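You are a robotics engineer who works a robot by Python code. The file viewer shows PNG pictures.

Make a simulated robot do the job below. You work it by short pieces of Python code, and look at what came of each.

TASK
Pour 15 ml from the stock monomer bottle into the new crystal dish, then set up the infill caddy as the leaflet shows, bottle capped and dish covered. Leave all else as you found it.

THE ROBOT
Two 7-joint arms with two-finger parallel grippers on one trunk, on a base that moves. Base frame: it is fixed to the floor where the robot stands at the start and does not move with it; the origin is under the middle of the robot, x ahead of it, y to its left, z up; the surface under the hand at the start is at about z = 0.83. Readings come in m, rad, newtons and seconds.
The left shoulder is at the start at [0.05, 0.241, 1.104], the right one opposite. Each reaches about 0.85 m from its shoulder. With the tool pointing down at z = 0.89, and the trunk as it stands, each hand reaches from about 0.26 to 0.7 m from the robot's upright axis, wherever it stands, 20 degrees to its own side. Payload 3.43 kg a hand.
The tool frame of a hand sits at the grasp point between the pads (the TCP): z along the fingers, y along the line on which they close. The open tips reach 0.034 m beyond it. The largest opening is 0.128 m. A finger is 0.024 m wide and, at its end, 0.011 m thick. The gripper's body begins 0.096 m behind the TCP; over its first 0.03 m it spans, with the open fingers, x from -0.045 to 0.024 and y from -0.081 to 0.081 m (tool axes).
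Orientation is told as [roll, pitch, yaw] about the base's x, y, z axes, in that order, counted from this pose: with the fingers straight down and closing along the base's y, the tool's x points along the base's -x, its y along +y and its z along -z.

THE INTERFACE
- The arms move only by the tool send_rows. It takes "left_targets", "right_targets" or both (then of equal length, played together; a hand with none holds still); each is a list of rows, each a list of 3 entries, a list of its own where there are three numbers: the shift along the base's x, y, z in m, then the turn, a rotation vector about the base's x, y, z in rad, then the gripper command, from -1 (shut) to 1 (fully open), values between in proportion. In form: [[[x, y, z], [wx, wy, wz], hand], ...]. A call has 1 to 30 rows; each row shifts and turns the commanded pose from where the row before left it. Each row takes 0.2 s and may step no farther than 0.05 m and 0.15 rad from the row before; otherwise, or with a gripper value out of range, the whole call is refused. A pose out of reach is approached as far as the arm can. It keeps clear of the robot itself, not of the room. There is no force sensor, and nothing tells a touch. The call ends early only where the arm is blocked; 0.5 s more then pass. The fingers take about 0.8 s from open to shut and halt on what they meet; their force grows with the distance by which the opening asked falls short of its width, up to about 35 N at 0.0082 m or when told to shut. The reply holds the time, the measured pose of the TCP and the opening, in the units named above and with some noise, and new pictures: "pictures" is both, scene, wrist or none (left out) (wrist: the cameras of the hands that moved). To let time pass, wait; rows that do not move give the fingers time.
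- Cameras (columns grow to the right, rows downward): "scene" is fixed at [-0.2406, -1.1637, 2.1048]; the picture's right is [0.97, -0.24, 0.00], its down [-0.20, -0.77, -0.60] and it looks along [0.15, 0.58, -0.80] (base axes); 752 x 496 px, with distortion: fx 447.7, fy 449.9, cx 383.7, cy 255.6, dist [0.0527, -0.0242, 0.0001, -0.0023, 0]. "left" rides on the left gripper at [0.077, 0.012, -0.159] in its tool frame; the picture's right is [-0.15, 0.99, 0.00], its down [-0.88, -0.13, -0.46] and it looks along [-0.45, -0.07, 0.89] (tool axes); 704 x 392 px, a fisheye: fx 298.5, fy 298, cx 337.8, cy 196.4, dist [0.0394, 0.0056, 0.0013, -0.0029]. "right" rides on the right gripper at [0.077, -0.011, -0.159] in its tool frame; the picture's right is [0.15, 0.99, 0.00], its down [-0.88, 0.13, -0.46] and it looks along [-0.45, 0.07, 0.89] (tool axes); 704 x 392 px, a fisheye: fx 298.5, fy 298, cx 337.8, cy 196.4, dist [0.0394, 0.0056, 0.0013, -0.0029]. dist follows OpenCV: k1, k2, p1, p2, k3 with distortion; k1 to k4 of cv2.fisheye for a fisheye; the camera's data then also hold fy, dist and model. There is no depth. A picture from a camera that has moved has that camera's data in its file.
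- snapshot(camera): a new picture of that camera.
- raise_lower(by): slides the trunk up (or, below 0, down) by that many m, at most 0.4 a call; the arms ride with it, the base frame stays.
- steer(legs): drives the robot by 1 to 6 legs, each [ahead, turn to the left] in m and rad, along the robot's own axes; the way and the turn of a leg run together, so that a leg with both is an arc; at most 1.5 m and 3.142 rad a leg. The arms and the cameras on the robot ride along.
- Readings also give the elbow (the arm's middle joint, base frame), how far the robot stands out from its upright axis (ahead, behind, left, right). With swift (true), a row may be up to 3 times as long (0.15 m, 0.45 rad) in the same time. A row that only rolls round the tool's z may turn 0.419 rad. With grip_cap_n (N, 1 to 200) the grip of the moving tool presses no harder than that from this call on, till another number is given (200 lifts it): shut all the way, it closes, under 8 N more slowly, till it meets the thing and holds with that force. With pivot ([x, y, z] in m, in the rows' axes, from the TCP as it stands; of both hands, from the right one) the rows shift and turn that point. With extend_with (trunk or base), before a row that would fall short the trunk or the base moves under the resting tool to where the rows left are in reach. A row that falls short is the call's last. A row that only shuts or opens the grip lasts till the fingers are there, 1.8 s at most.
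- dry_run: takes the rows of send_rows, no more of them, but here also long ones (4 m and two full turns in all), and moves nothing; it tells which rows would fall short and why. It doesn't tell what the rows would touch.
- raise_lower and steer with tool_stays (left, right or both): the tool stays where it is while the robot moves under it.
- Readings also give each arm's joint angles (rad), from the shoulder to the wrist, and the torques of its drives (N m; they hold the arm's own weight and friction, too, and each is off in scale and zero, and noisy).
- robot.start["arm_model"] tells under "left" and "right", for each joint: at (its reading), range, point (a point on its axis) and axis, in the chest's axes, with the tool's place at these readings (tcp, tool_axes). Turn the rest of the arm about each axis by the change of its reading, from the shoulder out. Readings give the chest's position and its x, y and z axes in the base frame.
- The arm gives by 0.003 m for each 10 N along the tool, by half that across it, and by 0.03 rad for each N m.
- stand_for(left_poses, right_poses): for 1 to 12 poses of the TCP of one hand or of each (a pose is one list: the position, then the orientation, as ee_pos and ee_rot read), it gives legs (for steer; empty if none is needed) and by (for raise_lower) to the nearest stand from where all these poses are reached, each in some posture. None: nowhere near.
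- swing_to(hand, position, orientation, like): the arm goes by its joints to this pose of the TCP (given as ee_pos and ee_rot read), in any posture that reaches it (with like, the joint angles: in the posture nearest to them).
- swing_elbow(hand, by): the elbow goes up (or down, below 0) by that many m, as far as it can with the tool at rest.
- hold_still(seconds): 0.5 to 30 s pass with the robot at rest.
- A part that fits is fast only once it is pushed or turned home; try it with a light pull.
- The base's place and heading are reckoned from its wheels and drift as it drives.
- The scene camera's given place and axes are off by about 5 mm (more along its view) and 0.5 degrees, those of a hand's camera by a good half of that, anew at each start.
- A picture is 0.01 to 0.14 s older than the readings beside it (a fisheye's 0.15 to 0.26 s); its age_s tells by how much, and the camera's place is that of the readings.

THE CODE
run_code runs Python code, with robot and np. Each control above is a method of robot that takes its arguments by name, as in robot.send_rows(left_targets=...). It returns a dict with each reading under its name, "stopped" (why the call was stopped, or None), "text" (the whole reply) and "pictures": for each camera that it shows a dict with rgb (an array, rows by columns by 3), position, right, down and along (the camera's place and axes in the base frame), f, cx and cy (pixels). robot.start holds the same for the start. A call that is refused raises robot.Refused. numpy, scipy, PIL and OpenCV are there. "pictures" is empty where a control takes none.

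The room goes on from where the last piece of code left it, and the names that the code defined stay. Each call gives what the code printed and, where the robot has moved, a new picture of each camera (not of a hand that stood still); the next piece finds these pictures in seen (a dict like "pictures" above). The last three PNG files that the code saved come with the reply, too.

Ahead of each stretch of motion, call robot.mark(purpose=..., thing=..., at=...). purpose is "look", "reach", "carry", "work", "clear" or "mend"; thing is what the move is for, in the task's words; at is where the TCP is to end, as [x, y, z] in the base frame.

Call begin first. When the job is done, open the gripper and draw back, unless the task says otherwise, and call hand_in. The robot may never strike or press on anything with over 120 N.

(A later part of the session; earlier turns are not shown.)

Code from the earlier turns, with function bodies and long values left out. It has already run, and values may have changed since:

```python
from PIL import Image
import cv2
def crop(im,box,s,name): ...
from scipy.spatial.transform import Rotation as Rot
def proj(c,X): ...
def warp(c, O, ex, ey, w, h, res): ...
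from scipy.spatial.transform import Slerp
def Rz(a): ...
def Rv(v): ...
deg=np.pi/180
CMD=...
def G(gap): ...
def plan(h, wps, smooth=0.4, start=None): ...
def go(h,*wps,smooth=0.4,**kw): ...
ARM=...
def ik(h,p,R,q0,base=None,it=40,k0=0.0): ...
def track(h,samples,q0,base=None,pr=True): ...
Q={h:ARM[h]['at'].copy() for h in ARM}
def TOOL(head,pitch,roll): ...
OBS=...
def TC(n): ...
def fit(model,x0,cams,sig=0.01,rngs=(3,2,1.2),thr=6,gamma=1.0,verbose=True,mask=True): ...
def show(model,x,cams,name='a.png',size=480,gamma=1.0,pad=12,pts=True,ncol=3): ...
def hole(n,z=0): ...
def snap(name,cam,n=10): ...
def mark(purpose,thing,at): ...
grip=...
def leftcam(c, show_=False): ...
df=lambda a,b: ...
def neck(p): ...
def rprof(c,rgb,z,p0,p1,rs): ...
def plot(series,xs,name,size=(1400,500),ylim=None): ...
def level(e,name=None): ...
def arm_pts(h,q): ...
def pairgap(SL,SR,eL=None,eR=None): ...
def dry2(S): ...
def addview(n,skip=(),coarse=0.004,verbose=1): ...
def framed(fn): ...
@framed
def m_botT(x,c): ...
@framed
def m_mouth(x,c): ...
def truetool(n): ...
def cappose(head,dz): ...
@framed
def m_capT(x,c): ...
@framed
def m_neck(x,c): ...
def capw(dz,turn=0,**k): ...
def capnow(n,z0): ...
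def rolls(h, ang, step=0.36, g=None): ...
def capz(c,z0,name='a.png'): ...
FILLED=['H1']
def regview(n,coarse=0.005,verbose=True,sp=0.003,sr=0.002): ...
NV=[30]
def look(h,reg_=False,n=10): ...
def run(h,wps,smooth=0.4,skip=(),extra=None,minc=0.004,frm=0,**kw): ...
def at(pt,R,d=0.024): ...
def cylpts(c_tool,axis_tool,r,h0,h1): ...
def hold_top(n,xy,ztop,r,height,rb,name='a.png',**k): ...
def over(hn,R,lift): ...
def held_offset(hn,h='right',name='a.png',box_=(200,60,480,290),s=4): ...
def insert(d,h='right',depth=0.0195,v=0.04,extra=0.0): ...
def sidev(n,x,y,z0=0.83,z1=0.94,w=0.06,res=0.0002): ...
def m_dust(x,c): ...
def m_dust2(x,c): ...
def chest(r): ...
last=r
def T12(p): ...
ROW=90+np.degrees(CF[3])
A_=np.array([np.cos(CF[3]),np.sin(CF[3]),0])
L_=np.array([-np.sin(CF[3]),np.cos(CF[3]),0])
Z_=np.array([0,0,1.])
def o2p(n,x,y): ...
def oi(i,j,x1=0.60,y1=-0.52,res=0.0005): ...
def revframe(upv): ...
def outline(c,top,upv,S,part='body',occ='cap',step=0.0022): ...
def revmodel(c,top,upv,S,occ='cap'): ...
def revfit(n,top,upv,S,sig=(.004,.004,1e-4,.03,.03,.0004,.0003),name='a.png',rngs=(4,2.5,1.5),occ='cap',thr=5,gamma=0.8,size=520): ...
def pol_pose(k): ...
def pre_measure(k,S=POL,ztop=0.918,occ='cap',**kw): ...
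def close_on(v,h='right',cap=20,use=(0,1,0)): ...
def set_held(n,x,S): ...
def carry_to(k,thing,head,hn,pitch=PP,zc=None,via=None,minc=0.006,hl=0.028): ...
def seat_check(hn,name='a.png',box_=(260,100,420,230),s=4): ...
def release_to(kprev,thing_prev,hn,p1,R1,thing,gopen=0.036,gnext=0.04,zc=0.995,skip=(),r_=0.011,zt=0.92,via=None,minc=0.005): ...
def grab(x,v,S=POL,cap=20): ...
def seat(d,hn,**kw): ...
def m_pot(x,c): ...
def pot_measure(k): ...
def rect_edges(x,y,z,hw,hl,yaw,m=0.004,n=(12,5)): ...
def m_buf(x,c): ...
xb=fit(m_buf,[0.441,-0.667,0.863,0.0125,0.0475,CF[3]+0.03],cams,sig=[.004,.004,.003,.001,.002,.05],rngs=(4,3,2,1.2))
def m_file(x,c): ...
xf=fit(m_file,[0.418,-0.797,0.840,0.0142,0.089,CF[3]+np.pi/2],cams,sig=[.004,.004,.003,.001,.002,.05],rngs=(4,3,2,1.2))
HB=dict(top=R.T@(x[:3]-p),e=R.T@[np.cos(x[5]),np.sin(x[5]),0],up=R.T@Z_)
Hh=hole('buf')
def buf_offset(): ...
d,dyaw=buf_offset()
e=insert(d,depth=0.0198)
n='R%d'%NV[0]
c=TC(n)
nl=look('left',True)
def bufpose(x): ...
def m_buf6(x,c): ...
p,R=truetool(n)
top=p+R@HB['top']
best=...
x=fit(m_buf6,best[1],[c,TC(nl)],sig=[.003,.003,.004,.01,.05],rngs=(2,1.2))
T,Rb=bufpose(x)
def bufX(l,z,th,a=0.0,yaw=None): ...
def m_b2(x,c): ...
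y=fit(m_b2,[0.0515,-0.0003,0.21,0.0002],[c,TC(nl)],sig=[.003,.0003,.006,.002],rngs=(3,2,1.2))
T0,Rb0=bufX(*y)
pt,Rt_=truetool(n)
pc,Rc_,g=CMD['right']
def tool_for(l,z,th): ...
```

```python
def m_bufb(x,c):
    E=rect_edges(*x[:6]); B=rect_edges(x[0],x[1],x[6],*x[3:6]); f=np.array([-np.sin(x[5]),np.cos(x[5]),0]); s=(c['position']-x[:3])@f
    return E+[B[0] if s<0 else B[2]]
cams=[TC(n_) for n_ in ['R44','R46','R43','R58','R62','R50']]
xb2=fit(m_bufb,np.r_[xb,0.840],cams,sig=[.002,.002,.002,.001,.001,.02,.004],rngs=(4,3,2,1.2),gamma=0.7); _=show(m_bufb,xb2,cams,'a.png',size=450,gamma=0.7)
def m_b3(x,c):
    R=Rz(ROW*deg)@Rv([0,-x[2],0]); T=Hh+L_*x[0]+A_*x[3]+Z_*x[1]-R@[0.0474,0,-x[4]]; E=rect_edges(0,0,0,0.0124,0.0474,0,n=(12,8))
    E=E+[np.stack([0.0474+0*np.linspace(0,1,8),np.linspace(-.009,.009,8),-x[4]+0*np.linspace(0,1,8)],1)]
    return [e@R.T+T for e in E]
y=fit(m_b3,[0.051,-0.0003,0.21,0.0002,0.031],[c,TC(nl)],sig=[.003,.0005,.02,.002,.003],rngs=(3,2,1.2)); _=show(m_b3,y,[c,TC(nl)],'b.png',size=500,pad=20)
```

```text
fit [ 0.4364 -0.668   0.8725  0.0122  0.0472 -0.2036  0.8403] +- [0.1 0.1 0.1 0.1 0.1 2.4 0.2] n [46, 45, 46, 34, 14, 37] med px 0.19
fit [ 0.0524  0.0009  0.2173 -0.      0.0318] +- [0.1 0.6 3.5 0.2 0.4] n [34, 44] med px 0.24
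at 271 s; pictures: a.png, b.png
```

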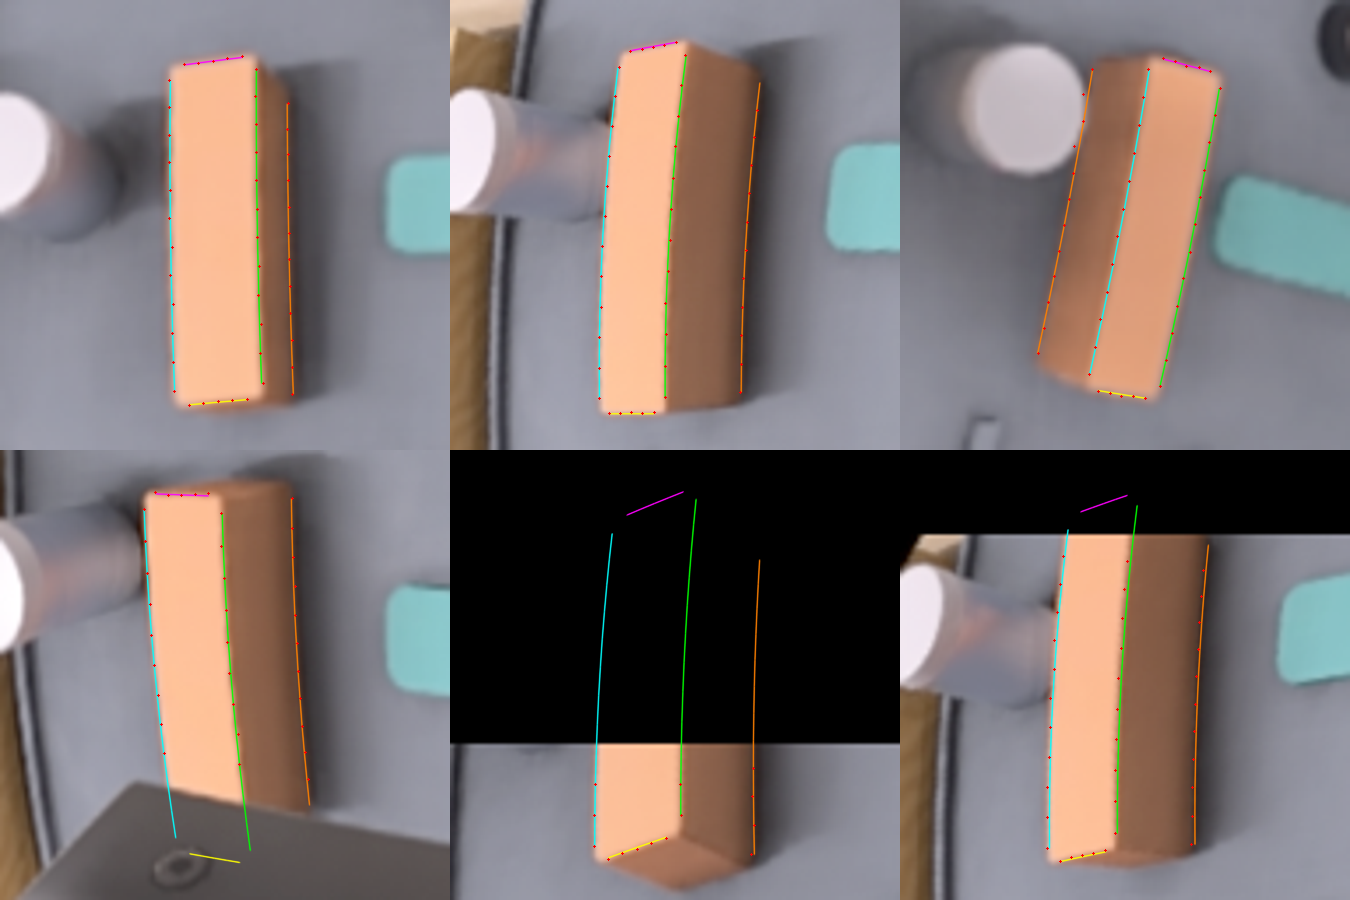

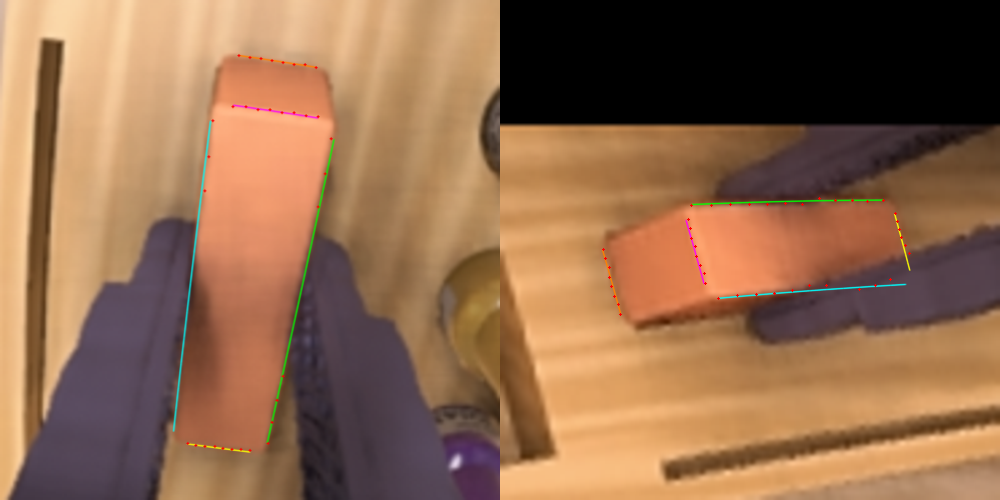

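```python
HBUF=0.032; ZM=0.8402
def bufX(l,z,th,a=0.0):
    R=Rz(ROW*deg)@Rv([0,-th,0]); return Hh+L_*l+A_*a+Z_*z-R@[0.0474,0,-HBUF],R
T0,Rb0=bufX(*y[:4])
def tool_for(l,z,th):
    T1,Rb1=bufX(l,z,th,0.0); M=Rb1@Rb0.T; return dict(p=pc+(M@(pt-T0)+T1-pt),R=M@Rc_,v=0.03,w=0.25)
for a_ in [(0.050,0.0015,8*deg),(0.0468,0.0015,4.5*deg),(0.0472,-0.006,1*deg),(0.0474,-0.012,0)]:
    w=tool_for(*a_); tips=np.array([w['p']-pc+pt+w['R']@[sx*0.012,0,0.034] for sx in(-1,1)]); print(a_,((w['p']-pc)@L_*1000).round(1),((w['p']-pc)[2]*1000).round(1),'tips above caddy',((tips[:,2]-Hh[2])*1000).round(1))
mark('mend','buffer',tool_for(0.0474,-0.012,0)['p'])
go('right',tool_for(0.050,0.0015,8*deg),tool_for(0.0468,0.0015,4.5*deg),smooth=0.25)
n=look('right',True); c=TC(n); nl=look('left',True)
y2=fit(m_b3,[0.0468,0.0015,4.5*deg,0.0,HBUF],[c,TC(nl)],sig=[.003,.002,.02,.002,.0002],rngs=(3,2,1.2)); _=show(lambda x,c:m_b3(x,c)+rect_edges(*Hh,0.0136,0.0485,ROW*deg,m=0)[1:2],y2,[c,TC(nl)],'b.png',size=650,pad=14,pts=False)
```

```text
(0.05, 0.0015, 0.13962634015954636) 0.5 4.6 tips above caddy [7.4 5.5]
(0.0468, 0.0015, 0.07853981633974483) -0.2 7.6 tips above caddy [11.4  8. ]
(0.0472, -0.006, 0.017453292519943295) 2.8 2.9 tips above caddy [7.8 3. ]
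(0.0474, -0.012, 0) 3.8 -2.3 tips above caddy [ 2.9 -2.3]
right t 272.2 pos [ 0.4016 -0.3738  0.9027] err [0.4989 0.7665 0.0206] roterr [ 0.0057 -0.0007 -0.0024] gap 0.0245 q [ 1.61  0.26 -1.53  1.69 -1.54  1.75 -0.1 ] elb [ 0.29 -0.62  1.12]
R79 reg 40 [-0.6  1.2 -0.9  0.2 -0.1 -1. ] med px 0.14
L80 reg 58 [-1.9  1.  -0.3  0.1  0.3 -0.5] med px 0.08
fit [ 0.0489  0.0005  0.0939 -0.      0.035 ] +- [0.2 0.6 3.5 0.2 0.4] n [33, 40] med px 0.21
at 272 s; pictures: scene, right, b.png
```

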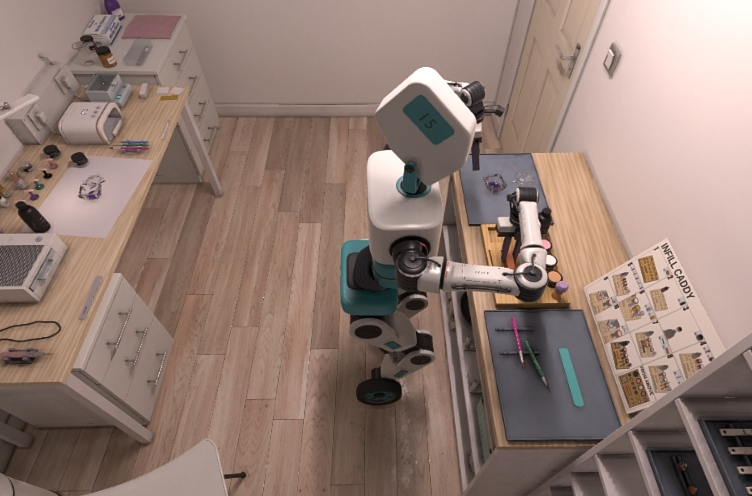

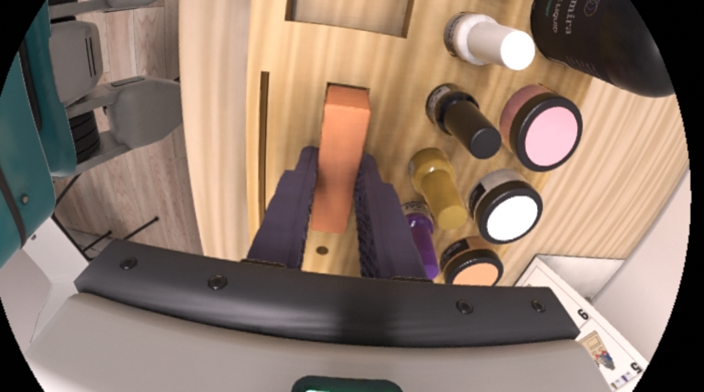

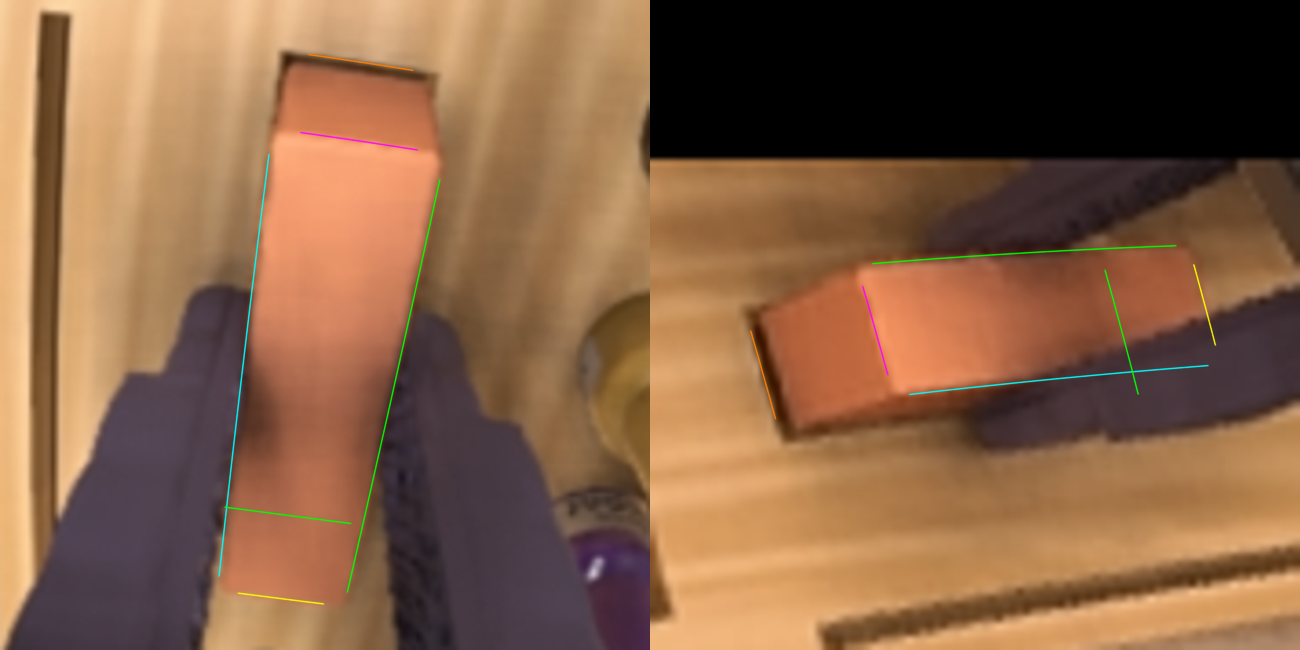

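```python
go('right',tool_for(0.0470,-0.003,3*deg),tool_for(0.0473,-0.0072,1.2*deg),smooth=0.25)
grip('right',G(0.040))
n=look('right',True); c=TC(n); nl=look('left',True)
def m_b4(x,c):
    R=Rz(ROW*deg)@Rv([0,-x[2],0]); T=Hh+L_*x[0]+A_*x[3]+Z_*x[1]; return [e@R.T+T for e in rect_edges(0,0,0,0.0124,0.0474,0,n=(12,8))]
y3=fit(m_b4,[0,0.0125,0,0],[c,TC(nl)],sig=[.002,.005,.05,.002],rngs=(4,3,2,1.2)); _=show(m_b4,y3,[c,TC(nl)],'b.png',size=650,pad=14)
```

```text
right t 273.2 pos [ 0.4037 -0.3727  0.8977] err [ 1.8955 -1.0393  1.0346] roterr [-0.0001  0.0025 -0.0028] gap 0.0245 q [ 1.64  0.2  -1.6   1.64 -1.52  1.75 -0.1 ] elb [ 0.3  -0.6   1.13]
right t 273.7 pos [ 0.4037 -0.3727  0.8977] err [ 1.8955 -1.0393  1.0346] roterr [-0.0001  0.0025 -0.0028] gap 0.0402 q [ 1.64  0.2  -1.6   1.64 -1.52  1.75 -0.1 ] elb [ 0.3  -0.6   1.13]
R81 reg 34 [-1.5 -1.3  0.1 -3.1  0.1  0.4] med px 0.11
L82 reg 54 [-2.1  1.1 -0.2 -0.2  0.3  0.2] med px 0.09
fit [0.0005 0.0141 0.0164 0.001 ] +- [ 0.6  1.1 11.   0.1] n [33, 29] med px 0.35
at 274 s; pictures: scene, right, b.png
```

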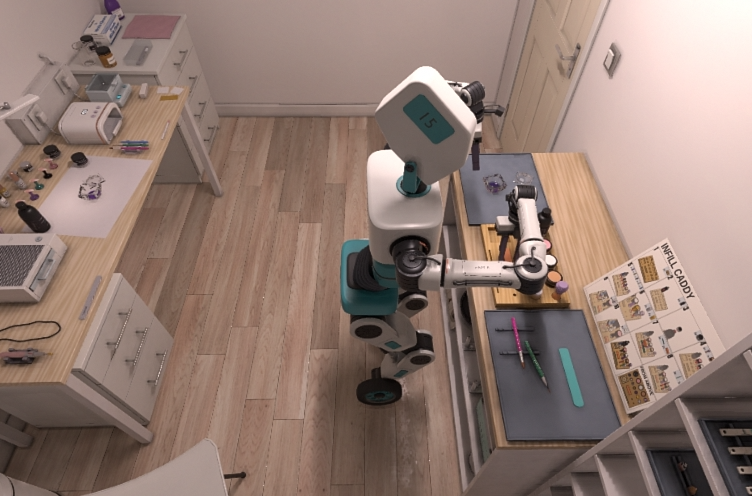

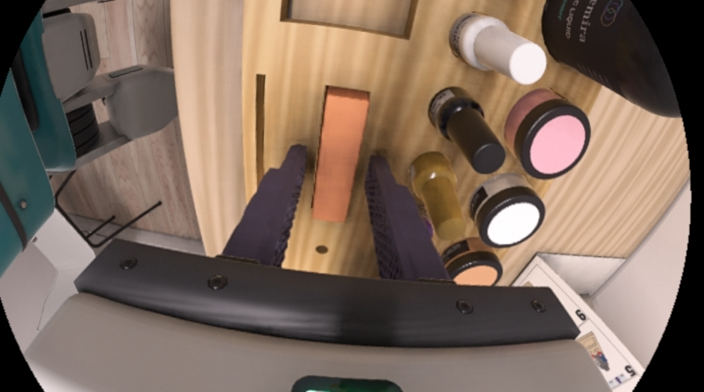

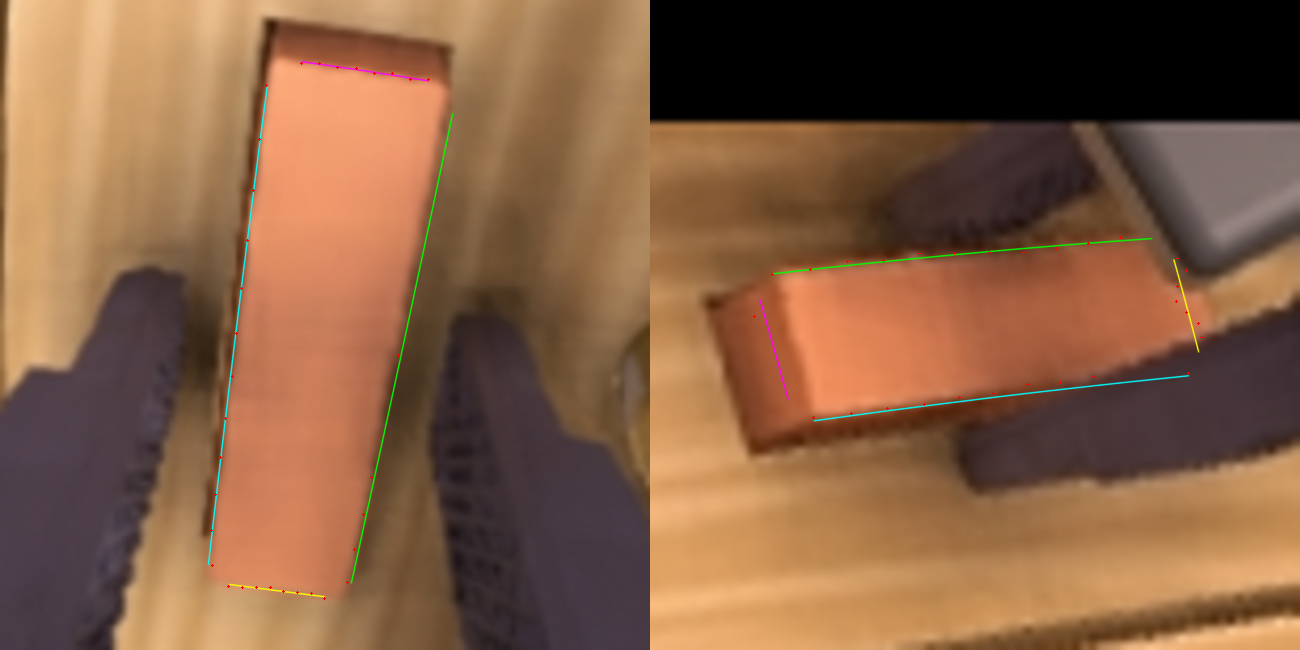

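```python
res=[]
for z0 in (0.010,0.014,0.018,0.022):
  for th in (-0.05,0,0.05):
    y_=fit(m_b4,[0,z0,th,0],[c,TC(nl)],sig=[.002,.005,.05,.002],rngs=(3,2,1.2),verbose=False,gamma=0.8,thr=4)
    cost=0
    for cc,(i,e,nn) in zip([c,TC(nl)],fit.E): r_=((proj(cc,np.vstack(m_b4(y_,cc))[i])-e)*nn).sum(1); cost+=np.exp(-(r_/0.4)**2).sum()
    res.append((cost,y_)); print(z0,th,round(cost,1),y_.round(4))
y3=max(res,key=lambda a:a[0])[1]; _=show(m_b4,y3,[c,TC(nl)],'b.png',size=650,pad=14,pts=False)
```

```text
0.01 -0.05 33.8 [-0.0024  0.0082 -0.0435  0.0009]
0.01 0 33.7 [-0.0024  0.0082 -0.0422  0.0009]
0.01 0.05 29.5 [-0.0003  0.0123 -0.0001  0.0009]
0.014 -0.05 33.3 [-0.0024  0.0082 -0.0433  0.0009]
0.014 0 30.1 [0.0005 0.0141 0.0143 0.001 ]
0.014 0.05 31.3 [0.0006 0.0143 0.0187 0.001 ]
0.018 -0.05 24.2 [-0.0001  0.0165 -0.0816  0.0011]
0.018 0 34.8 [ 0.0045  0.0219  0.087  -0.0001]
0.018 0.05 34.0 [-0.0016  0.0146  0.0738  0.0009]
0.022 -0.05 28.9 [-0.0035  0.0153  0.0098  0.001 ]
0.022 0 25.2 [-0.0006  0.0194  0.0057 -0.0003]
0.022 0.05 28.7 [-0.0033  0.0154  0.0143  0.001 ]
at 274 s; pictures: b.png
```

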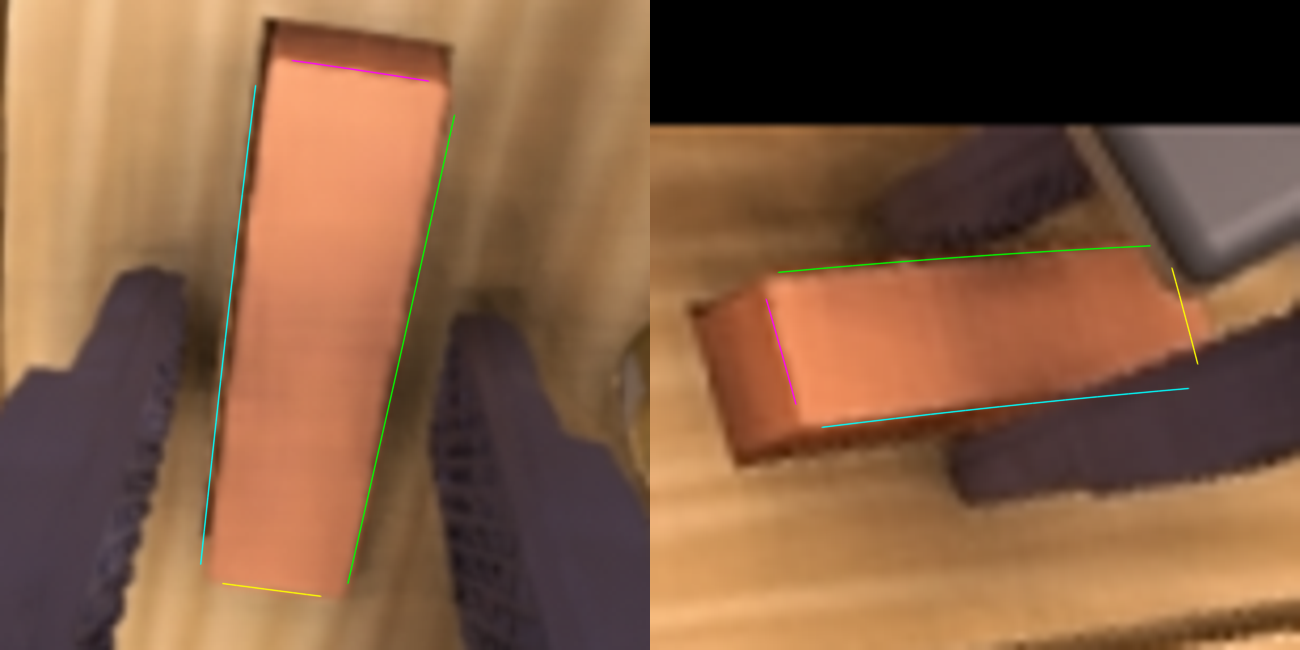

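```python
ims=[]
for cc in (c,TC(nl)):
    im=warp(cc,Hh+L_*0.0476-A_*0.025+Z_*0.035,A_,-Z_,0.05,0.045,0.0001).copy()
    for z in np.arange(-5,35,5): j=int((35-z)*10); cv2.line(im,(0,j),(40,j),(255,255,0),1); cv2.putText(im,str(z),(42,j+4),0,0.4,(255,255,0),1)
    ims.append(im)
snap('S6','scene',10); cc=TC('S6')
im=warp(cc,Hh-L_*0.0476-A_*0.025+Z_*0.035,A_,-Z_,0.05,0.045,0.0001).copy()
for z in np.arange(-5,35,5): j=int((35-z)*10); cv2.line(im,(0,j),(40,j),(255,255,0),1); cv2.putText(im,str(z),(42,j+4),0,0.4,(255,255,0),1)
Image.fromarray(np.hstack(ims+[im])).save('a.png')
```

```text
at 274 s; pictures: a.png
```

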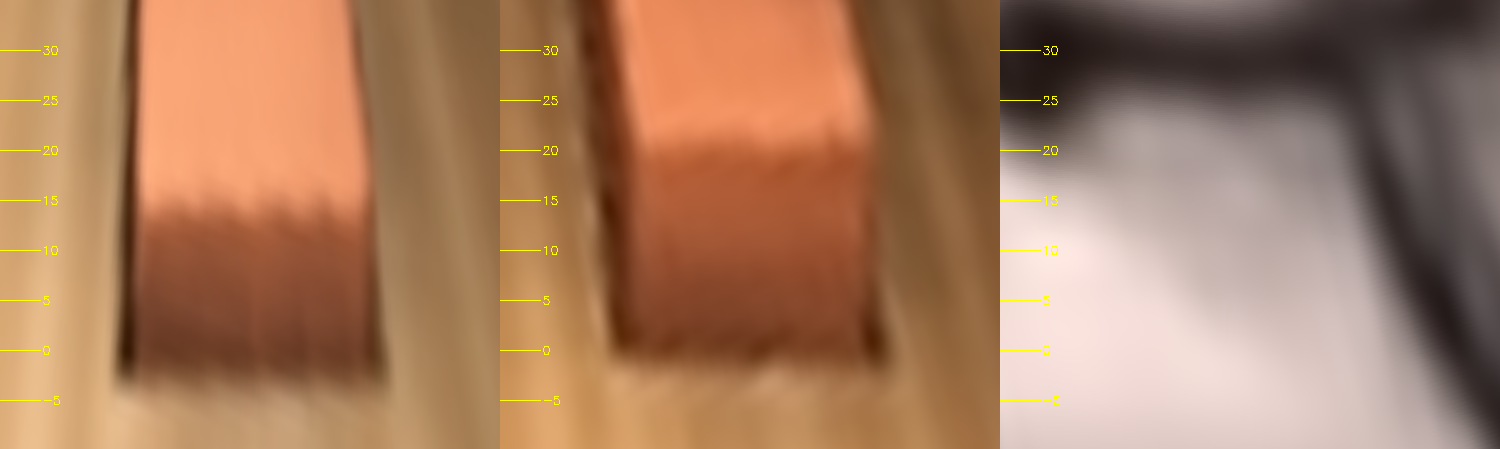

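```python
FILLED.append('buf'); OBS['buf']=(*hole('buf')[:2],0.0125,0.872)
cams=[TC(n_) for n_ in ['R44','R46','R43','R50','R58','R74']]
def m_file2(x,c):
    # top face for far edges, bottom for near ones (silhouette)
    T=rect_edges(x[0],x[1],x[2],*x[3:6],m=0.0115,n=(24,4)); B=rect_edges(x[0],x[1],x[2]-x[6],*x[3:6],m=0.0115,n=(24,4)); e=np.array([np.cos(x[5]),np.sin(x[5]),0]); f=np.array([-e[1],e[0],0]); v=c['position']-x[:3]
    near=[v@f<-x[3],v@e<-x[4],v@f>x[3],v@e>x[4]]; return [b if k else t for t,b,k in zip(T,B,near)]
xf2=fit(m_file2,np.r_[xf,0.003],cams,sig=[.002,.002,.003,.001,.002,.02,.002],rngs=(3,2,1.2))
EF=np.array([np.cos(xf[5]),np.sin(xf[5]),0]); FC=np.array([xf2[0],xf2[1],0.842])
GR=-0.046
Rf=TOOL(np.degrees(xf[5]),0,180); pf=FC+GR*EF; pf[2]=0.840+0.034
qf,_,_=track('right',plan('right',[dict(p=CMD['right'][0]+[0,0,0.07]),dict(p=pf+[0,0,0.05],R=Rf),dict(p=pf)]),Q['right'])
Rs=TOOL(ROW,0,180); ps=hole('slot')+[0,0,0.036]
def ho(P,psi,th):
    Rr=Rv(np.array([np.cos(psi*deg),np.sin(psi*deg),0])*th*deg)@TOOL(psi,0,180); e=Rr[:,0]; sg=1 if th>0 else -1
    Rl=Rv(e*(th-90*sg)*deg)@TOOL(psi,0,180)
    return P+GR*e-0.032*Rr[:,2],Rr,P-(0.0138-0.009+0.034)*Rl[:,2],Rl
def seg(h,q,a,b,n=6):
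    sl=Slerp([0,1],Rot.from_matrix([a[1],b[1]])); tr=0;mm=9;worst=0; m=ARM[h]
    for t in np.linspace(0,1,n+1)[1:]:
        q1,e=ik(h,a[0]+(b[0]-a[0])*t,sl(t).as_matrix(),q,k0=0.15,it=25); tr+=np.abs(q1-q).max(); q=q1; worst=max(worst,e); mm=min(mm,np.minimum(q-m['rng'][:,0],m['rng'][:,1]-q).min())
    return q,tr,mm,worst
import time; t0=time.time(); out=[]
for a_ in (0.46,0.52):
 for l_ in (-0.28,-0.38):
  for psi in (-14,10,35,60):
   for th in (45,60):
    P=A_*a_+L_*l_+Z_*0.99; pr,Rr,pl,Rl=ho(P,psi,th)
    qr,t1,m1,w1=seg('right',qf,(pf+[0,0,.08],Rf),(pr,Rr)); ql,t2,m2,w2=seg('left',Q['left'],CMD['left'][:2],(pl,Rl)); q3,t3,m3,w3=seg('left',ql,(pl,Rl),(ps,Rs))
    if max(w1,w2,w3)<0.001: out.append((t1+t2+t3,a_,l_,psi,th,round(m1,2),round(m2,2),round(m3,2),qr.round(2),ql.round(2),q3.round(2)))
out.sort(key=lambda a:a[0]); print(time.time()-t0,hole('slot')@A_,hole('slot')@L_)
for o_ in out[:16]: print(round(o_[0],2),*o_[1:])
```

```text
fit [ 0.416  -0.7971  0.843   0.0139  0.0887  1.3354 -0.0007] +- [0.1 0.1 0.4 0.1 0.2 1.1 0.8] n [56, 56, 56, 43, 34, 50] med px 0.29
right err 0.0000 margin 0.27 minelbz 1.13 q [ 1.73  1.07 -1.82  1.18 -1.46  1.49 -1.44] elbow [ 0.11 -0.79  1.13]
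0.8132901191711426 0.42336338553911573 -0.30787976749033974
3.64 0.52 -0.28 35 60 0.07 0.25 0.41 [ 1.71  0.52 -1.79  1.08 -0.38  1.77 -0.21] [ 1.9   0.4  -1.53  1.93  1.53 -1.26 -0.73] [ 1.77  0.01 -1.7   1.66  1.76 -1.43  0.03]
3.71 0.46 -0.38 35 60 0.09 0.24 0.41 [ 1.87  0.86 -1.99  1.41 -0.36  1.77 -0.3 ] [ 2.    0.07 -1.55  1.85  1.53 -1.25 -0.46] [ 1.8   0.   -1.72  1.66  1.79 -1.4   0.02]
3.74 0.46 -0.28 35 60 0.1 0.24 0.41 [ 1.74  0.7  -1.79  1.45 -0.39  1.6  -0.12] [ 1.97  0.41 -1.52  2.12  1.55 -1.27 -0.54] [ 1.79  0.01 -1.71  1.66  1.78 -1.41  0.02]
3.75 0.52 -0.38 35 45 0.1 0.25 0.42 [ 1.86  0.73 -1.84  1.25 -0.59  1.81 -0.24] [ 1.83  0.19 -1.55  1.96  1.12 -1.16 -0.4 ] [ 1.7   0.01 -1.63  1.66  1.7  -1.5   0.04]
3.8 0.52 -0.28 35 45 0.15 0.25 0.38 [ 1.82  0.55 -1.77  1.25 -0.57  1.67 -0.09] [ 1.79  0.54 -1.51  2.19  1.16 -1.14 -0.53] [ 1.7   0.01 -1.63  1.66  1.69 -1.5   0.04]
3.83 0.52 -0.38 35 60 0.05 0.27 0.41 [ 1.85  0.64 -2.1   1.04 -0.27  1.91 -0.44] [ 1.93  0.08 -1.55  1.67  1.52 -1.24 -0.66] [ 1.78  0.01 -1.7   1.66  1.77 -1.43  0.03]
3.93 0.46 -0.38 10 60 0.15 0.26 0.4 [ 1.77  1.22 -1.77  1.8  -0.46  1.39  0.07] [ 1.88  0.19 -1.49  1.81  1.65 -1.16 -1.07] [ 1.81  0.   -1.74  1.66  1.8  -1.39  0.02]
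3.96 0.52 -0.38 10 45 0.19 0.28 0.41 [ 1.86  1.02 -1.75  1.63 -0.65  1.46  0.2 ] [ 1.71  0.35 -1.48  1.86  1.44 -0.93 -1.15] [ 1.73  0.01 -1.66  1.66  1.72 -1.47  0.03]
3.96 0.52 -0.28 10 60 0.17 0.25 0.41 [ 1.7   0.88 -1.7   1.61 -0.46  1.25  0.14] [ 1.8   0.47 -1.47  1.82  1.73 -1.21 -1.37] [ 1.79  0.   -1.72  1.66  1.78 -1.41  0.02]
4.02 0.46 -0.28 10 60 0.18 0.25 0.4 [ 1.73  1.02 -1.72  1.88 -0.49  1.14  0.21] [ 1.85  0.52 -1.46  2.03  1.71 -1.19 -1.18] [ 1.8   0.   -1.73  1.66  1.79 -1.4   0.02]
4.03 0.52 -0.38 10 60 0.13 0.26 0.41 [ 1.74  1.05 -1.76  1.53 -0.44  1.47  0.01] [ 1.82  0.16 -1.49  1.6   1.68 -1.18 -1.28] [ 1.8   0.   -1.72  1.66  1.79 -1.4   0.02]
4.03 0.46 -0.38 10 45 0.19 0.25 0.41 [ 1.9   1.18 -1.75  1.89 -0.66  1.4   0.29] [ 1.76  0.36 -1.5   2.06  1.35 -0.95 -0.91] [ 1.74  0.01 -1.67  1.66  1.73 -1.47  0.03]
4.08 0.46 -0.38 35 45 0.12 0.19 0.41 [ 1.91  0.91 -1.83  1.57 -0.59  1.7  -0.12] [ 1.9   0.16 -1.55  2.12  1.11 -1.23 -0.19] [ 1.73  0.01 -1.65  1.66  1.72 -1.48  0.03]
4.15 0.52 -0.28 10 45 0.22 0.28 0.41 [ 1.83  0.82 -1.71  1.67 -0.67  1.27  0.36] [ 1.67  0.67 -1.44  2.02  1.57 -0.94 -1.35] [ 1.74  0.01 -1.66  1.66  1.73 -1.47  0.03]
4.16 0.46 -0.28 35 45 0.17 0.12 0.23 [ 1.85  0.7  -1.76  1.58 -0.57  1.54  0.03] [ 1.85  0.52 -1.51  2.37  1.15 -1.22 -0.32] [ 1.72  0.01 -1.65  1.66  1.71 -1.48  0.04]
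4.23 0.46 -0.38 60 45 0.06 0.13 0.3 [ 1.96  0.6  -2.01  1.28 -0.56  1.94 -0.57] [ 2.06 -0.12 -1.6   1.97  1.22 -1.48  0.28] [ 1.75  0.01 -1.68  1.66  1.74 -1.45  0.03]
at 274 s; pictures: none, as the robot has not moved
```

```python
p0=CMD['right'][0]; pf[2]=0.8392+0.034
W=[dict(p=p0+[0,0,0.065],v=0.18),dict(p=[0.36,-0.58,0.965],R=Rf,v=0.25),dict(p=pf+[0,0,0.045],g=G(0.046),v=0.25),dict(p=pf+[0,0,0.008],v=0.12)]
mark('clear','buffer',W[0]['p']); mark('reach','file',pf)
run('right',W,0.5,skip=('buf',),minc=0.003)
n=look('right',False); c=TC(n); p,R=truetool(n)
x=fit(m_file,[*xf2[:2],0.843,0.0139,0.0887,xf2[5]],[c],sig=[.004,.004,1e-5,.0003,.0003,.02],rngs=(4,3,2,1.2)); v=R.T@(x[:3]-p); print('centre in tool',(v*1000).round(1),'yaw diff',np.degrees(x[5]-np.arctan2(R[1,0],R[0,0])),'true z',p[2],'cmd',CMD['right'][0][2]); _=show(m_file,x,[c],'a.png',size=700)
```

```text
right clear: desk 0.014@15, gold 0.014@0, purple 0.022@3, black 0.028@0
right t 277.5 pos [ 0.4059 -0.8442  0.8802] err [ 0.6319 -2.3777 -1.    ] roterr [0.0002 0.001  0.    ] gap 0.0452 q [ 1.64  1.08 -1.63  1.18 -1.54  1.58 -1.45] elb [ 0.11 -0.79  1.12]
fit [ 0.4165 -0.798   0.843   0.0139  0.0887  1.3364] +- [0.1 0.4 0.  0.1 0.3 1.5] n [46] med px 0.14
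centre in tool [45.9  0.8 36.9] yaw diff -0.10087699499472393 true z 0.8798048537150573 cmd 0.8812
at 278 s; pictures: scene, right, a.png
```

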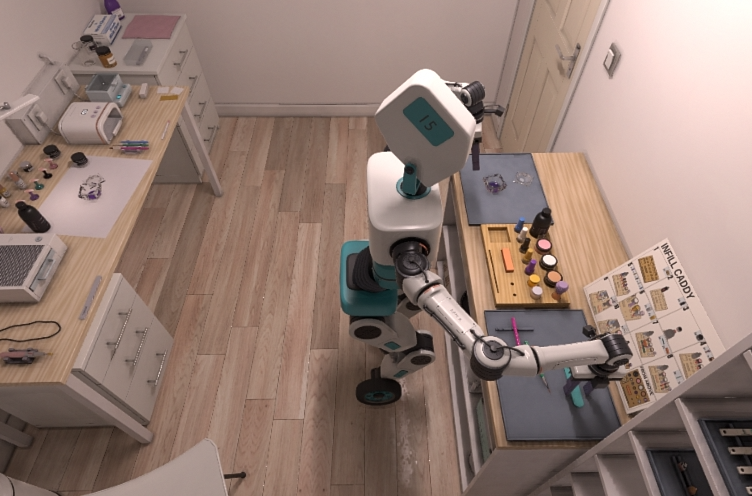

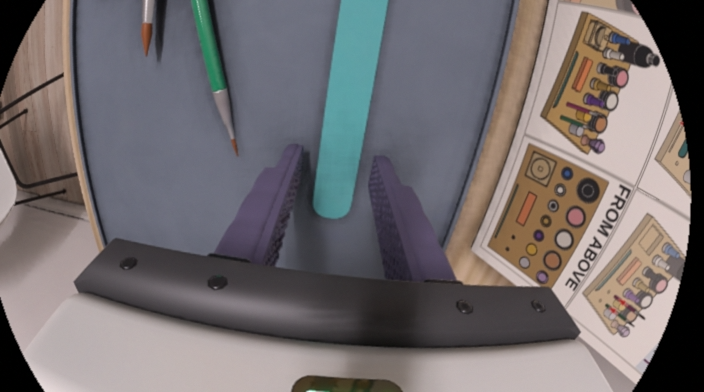

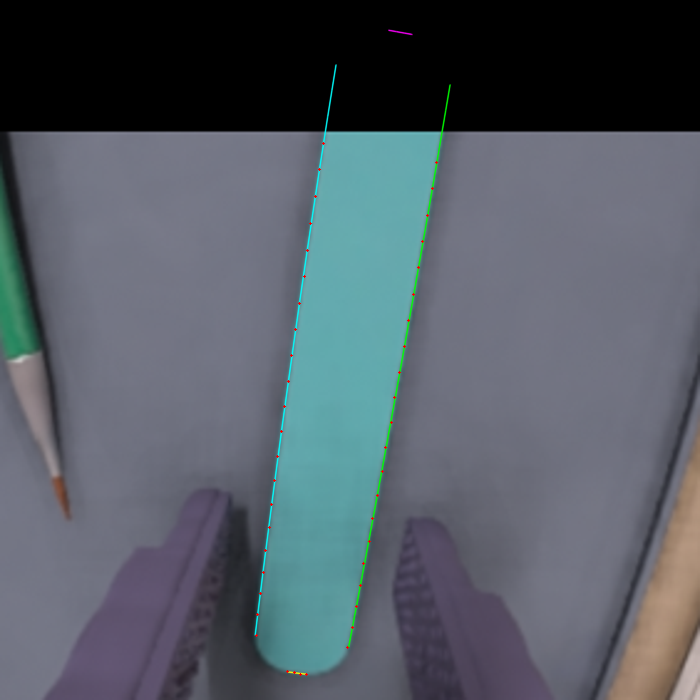

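```python
t0=np.array(last['right_joint torques']); z0=last['right_ee_pos'][2]; p0=CMD['right'][0]
go('right',dict(p=p0+R@[0,0.0008,0]+[0,0,-0.0070],v=0.03),smooth=0.2)
print('dz',last['right_ee_pos'][2]-z0,'torque',(np.array(last['right_joint torques'])-t0).round(1))
n=look('right',False); c=TC(n); p,R=truetool(n)
x=fit(m_file,[*x[:2],0.843,0.0139,0.0887,x[5]],[c],sig=[.004,.004,0.002,.00005,.0001,.02],rngs=(3,2,1.2)); v=R.T@(x[:3]-p); print('centre in tool',(v*1000).round(1),p[2]); crop(c,(260,120,420,240),6,'a.png')
```

```text
right t 278.3 pos [ 0.4062 -0.8428  0.872 ] err [ 0.1534 -0.7933 -2.1988] roterr [0.0002 0.001  0.    ] gap 0.0452 q [ 1.62  1.08 -1.64  1.18 -1.54  1.56 -1.44] elb [ 0.11 -0.79  1.11]
dz -0.008199999999999985 torque [-0.2 -0.5  0.  -0.5 -0.  -0.  -0.1]
fit [ 0.4157 -0.7983  0.841   0.0139  0.0887  1.334 ] +- [0.1 0.7 1.  0.1 0.1 1.4] n [46] med px 0.17
centre in tool [44.7  0.  31.8] 0.8726997247411179
at 278 s; pictures: scene, right, a.png
```

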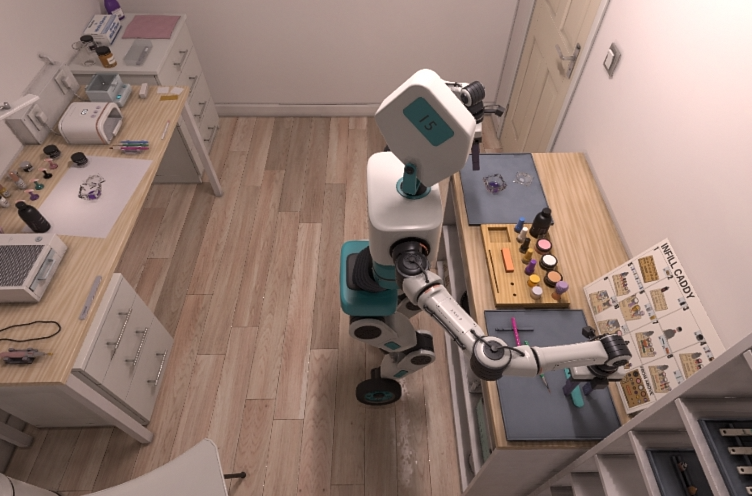

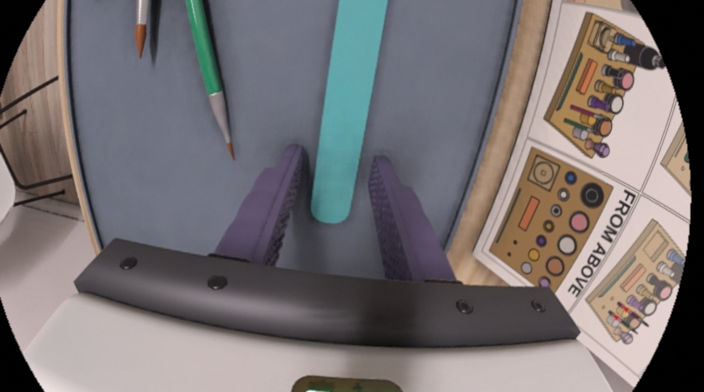

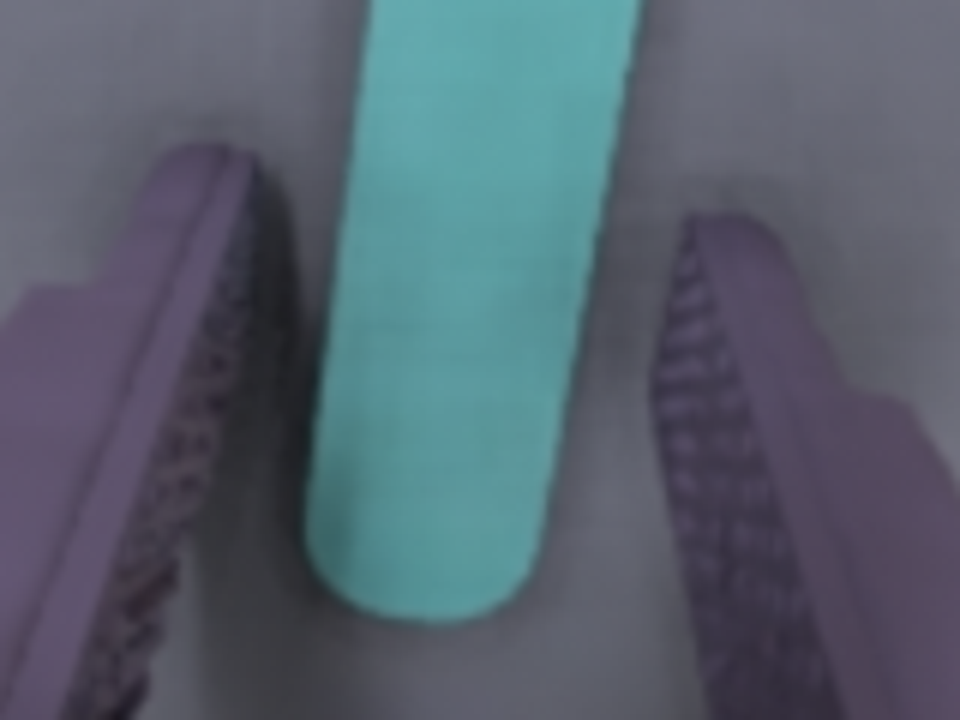

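```python
grip('right',-1,grip_cap_n=15)
n=look('right',False); c=TC(n); p,R=truetool(n)
x=fit(m_file,[*x[:2],0.842,0.0139,0.0887,x[5]],[c],sig=[.004,.004,0.002,.00005,.0001,.02],rngs=(3,2,1.2)); v=R.T@(x[:3]-p); print('centre in tool',(v*1000).round(1),p[2]); crop(c,(260,120,420,240),6,'a.png')
```

```text
right t 279.9 pos [ 0.4062 -0.8428  0.8719] err [ 0.1534 -0.7933 -2.2988] roterr [0.0002 0.001  0.    ] gap 0.0273 q [ 1.62  1.08 -1.64  1.18 -1.54  1.56 -1.44] elb [ 0.11 -0.79  1.11]
fit [ 0.4157 -0.798   0.8429  0.0139  0.0887  1.3337] +- [0.1 0.7 1.  0.  0.1 2. ] n [33] med px 0.12
centre in tool [44.9 -0.2 29.9] 0.8726098061165315
at 280 s; pictures: scene, right, a.png
```

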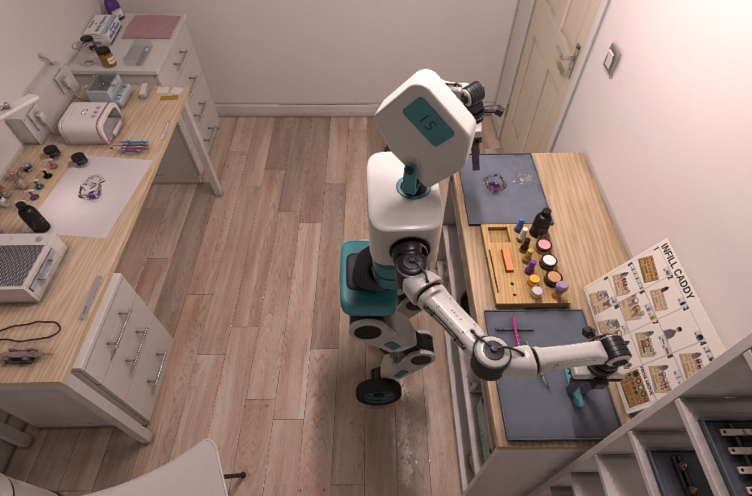

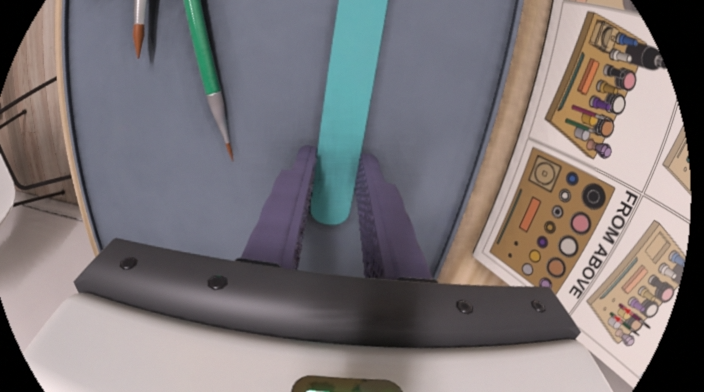

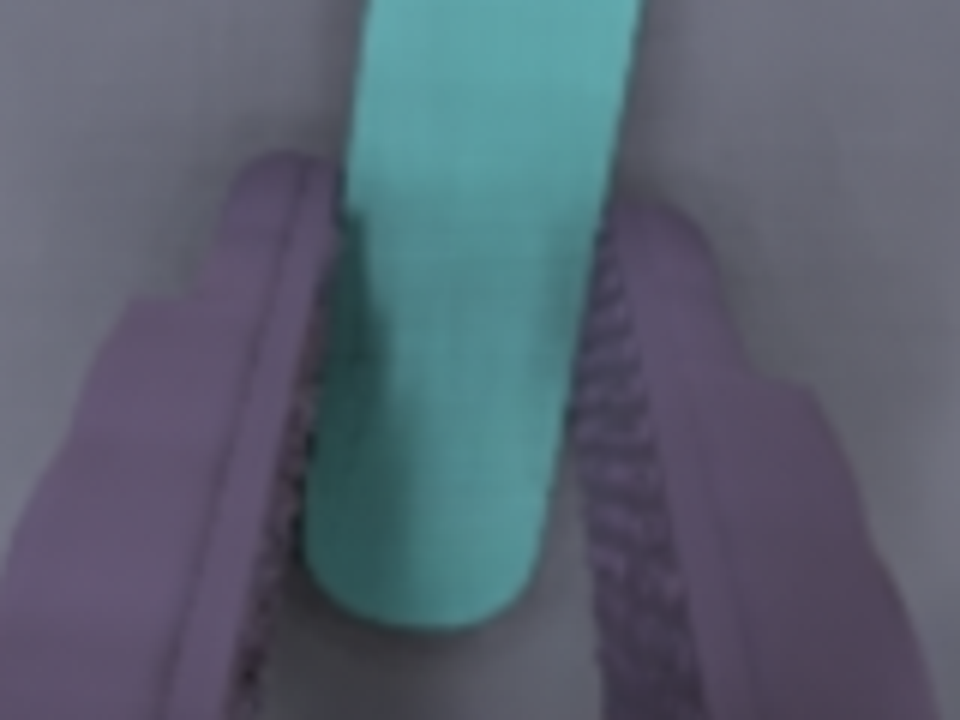

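```python
HF=dict(c=np.array([0.0449,-0.0002,0.0315]))
PH=A_*0.50+L_*(-0.35)+Z_*1.0
pr,Rr,pl,Rl=ho(PH,22,50)
mark('carry','file',pr); p0=CMD['right'][0]
go('right',dict(p=p0+[0,0,0.05],v=0.1),smooth=0.3)
n=look('right',False); c=TC(n); p,R=truetool(n)
def filepose(x,R0): return np.array(x[:3]),R0@Rv(x[3:6])
def file_curves(T,R,c,t=0.003,m=0.012):
    v=R.T@(c['position']-T); out=[]; s=np.linspace(-0.0887+m,0.0887-m,30); u=np.linspace(-0.004,0.004,4); sg=np.sign(v[2])
    for k in(-1,1):
        z=sg*t/2*(-1 if v[1]*k>0.0139 else 1); out.append(np.stack([s,0*s+k*0.0139,0*s+z],1))
        z=sg*t/2*(-1 if v[0]*k>0.0887 else 1); out.append(np.stack([0*u+k*0.0887,u,0*u+z],1))
    return [o@R.T+T for o in out]
def mk_file(R0): return lambda x,c: file_curves(*filepose(x,R0),c)
x=fit(mk_file(R),np.r_[p+R@HF['c'],0,0,0],[c],sig=[.002,.002,.002,.02,.03,.01],rngs=(4,3,2,1.2)); print((R.T@(x[:3]-p)*1000).round(1),x[3:]); _=show(mk_file(R),x,[c],'a.png',size=600)
```

```text
right t 281.7 pos [ 0.4067 -0.8427  0.9232] err [ 0.6534 -0.6933 -0.9988] roterr [ 0.0017 -0.0014  0.    ] gap 0.0112 q [ 1.71  1.07 -1.6   1.16 -1.54  1.68 -1.45] elb [ 0.11 -0.79  1.12]
fit [ 0.4165 -0.8016  0.8793  0.0004 -0.0506  0.0064] +- [ 0.7  2.8  1.8 20.  41.   2.9] n [24] med px 0.10
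[41.9  0.  42.4] [ 0.0004 -0.0506  0.0064]
at 282 s; pictures: scene, right, a.png
```

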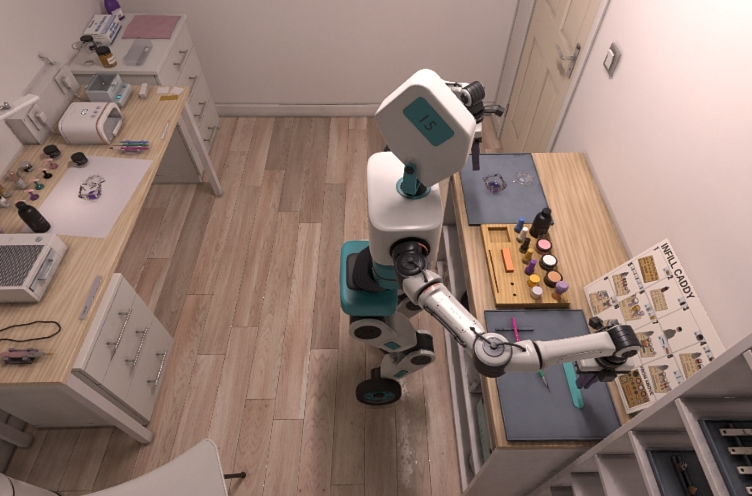

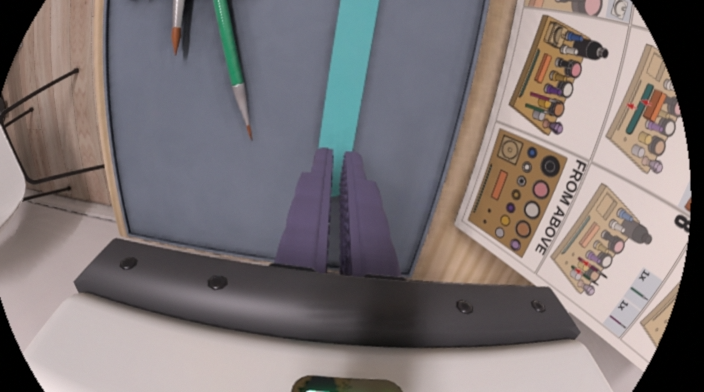

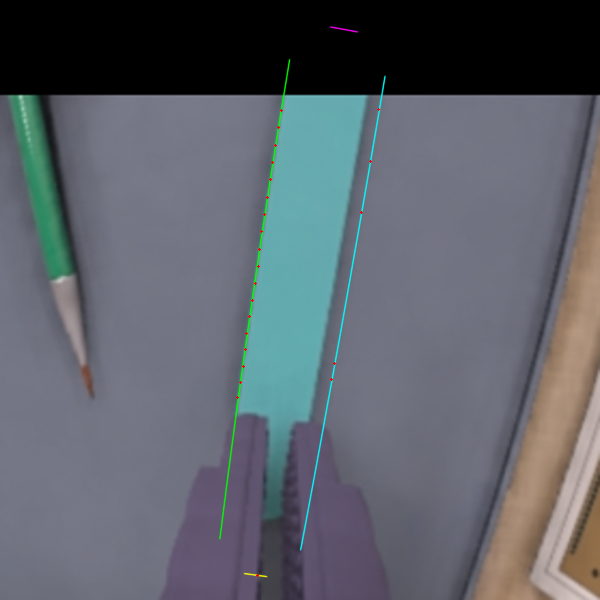

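```python
n=look('right',False); c=TC(n); snap('S7','scene',10)
x=fit(m_file,[*xf2[:2],0.843,0.0139,0.0887,xf2[5]],[c,TC('S7')],sig=[.006,.006,1e-5,.0003,.0003,.04],rngs=(6,4,3,2,1.2)); _=show(m_file,x,[c,TC('S7')],'a.png',size=600)
Image.fromarray(c['rgb'].astype(np.uint8)).resize((1408,784),Image.LANCZOS).save('b.png')
print(robot.start.keys())
```

```text
fit [ 0.4159 -0.8004  0.843   0.0138  0.0886  1.3269] +- [0.2 0.5 0.  0.1 0.3 2.2] n [34, 43] med px 0.18
dict_keys(['stopped', 'text', 't', 'left_ee_pos', 'left_ee_rot', 'left_finger_gap', 'left_joint angles', 'left_joint torques', 'left_elbow', 'right_ee_pos', 'right_ee_rot', 'right_finger_gap', 'right_joint angles', 'right_joint torques', 'right_elbow', 'trunk travel left (down, up)', 'robot x, y, heading', 'stands out', 'chest position', 'chest axes', 'pictures', 'arm_model'])
at 282 s; pictures: a.png, b.png
```

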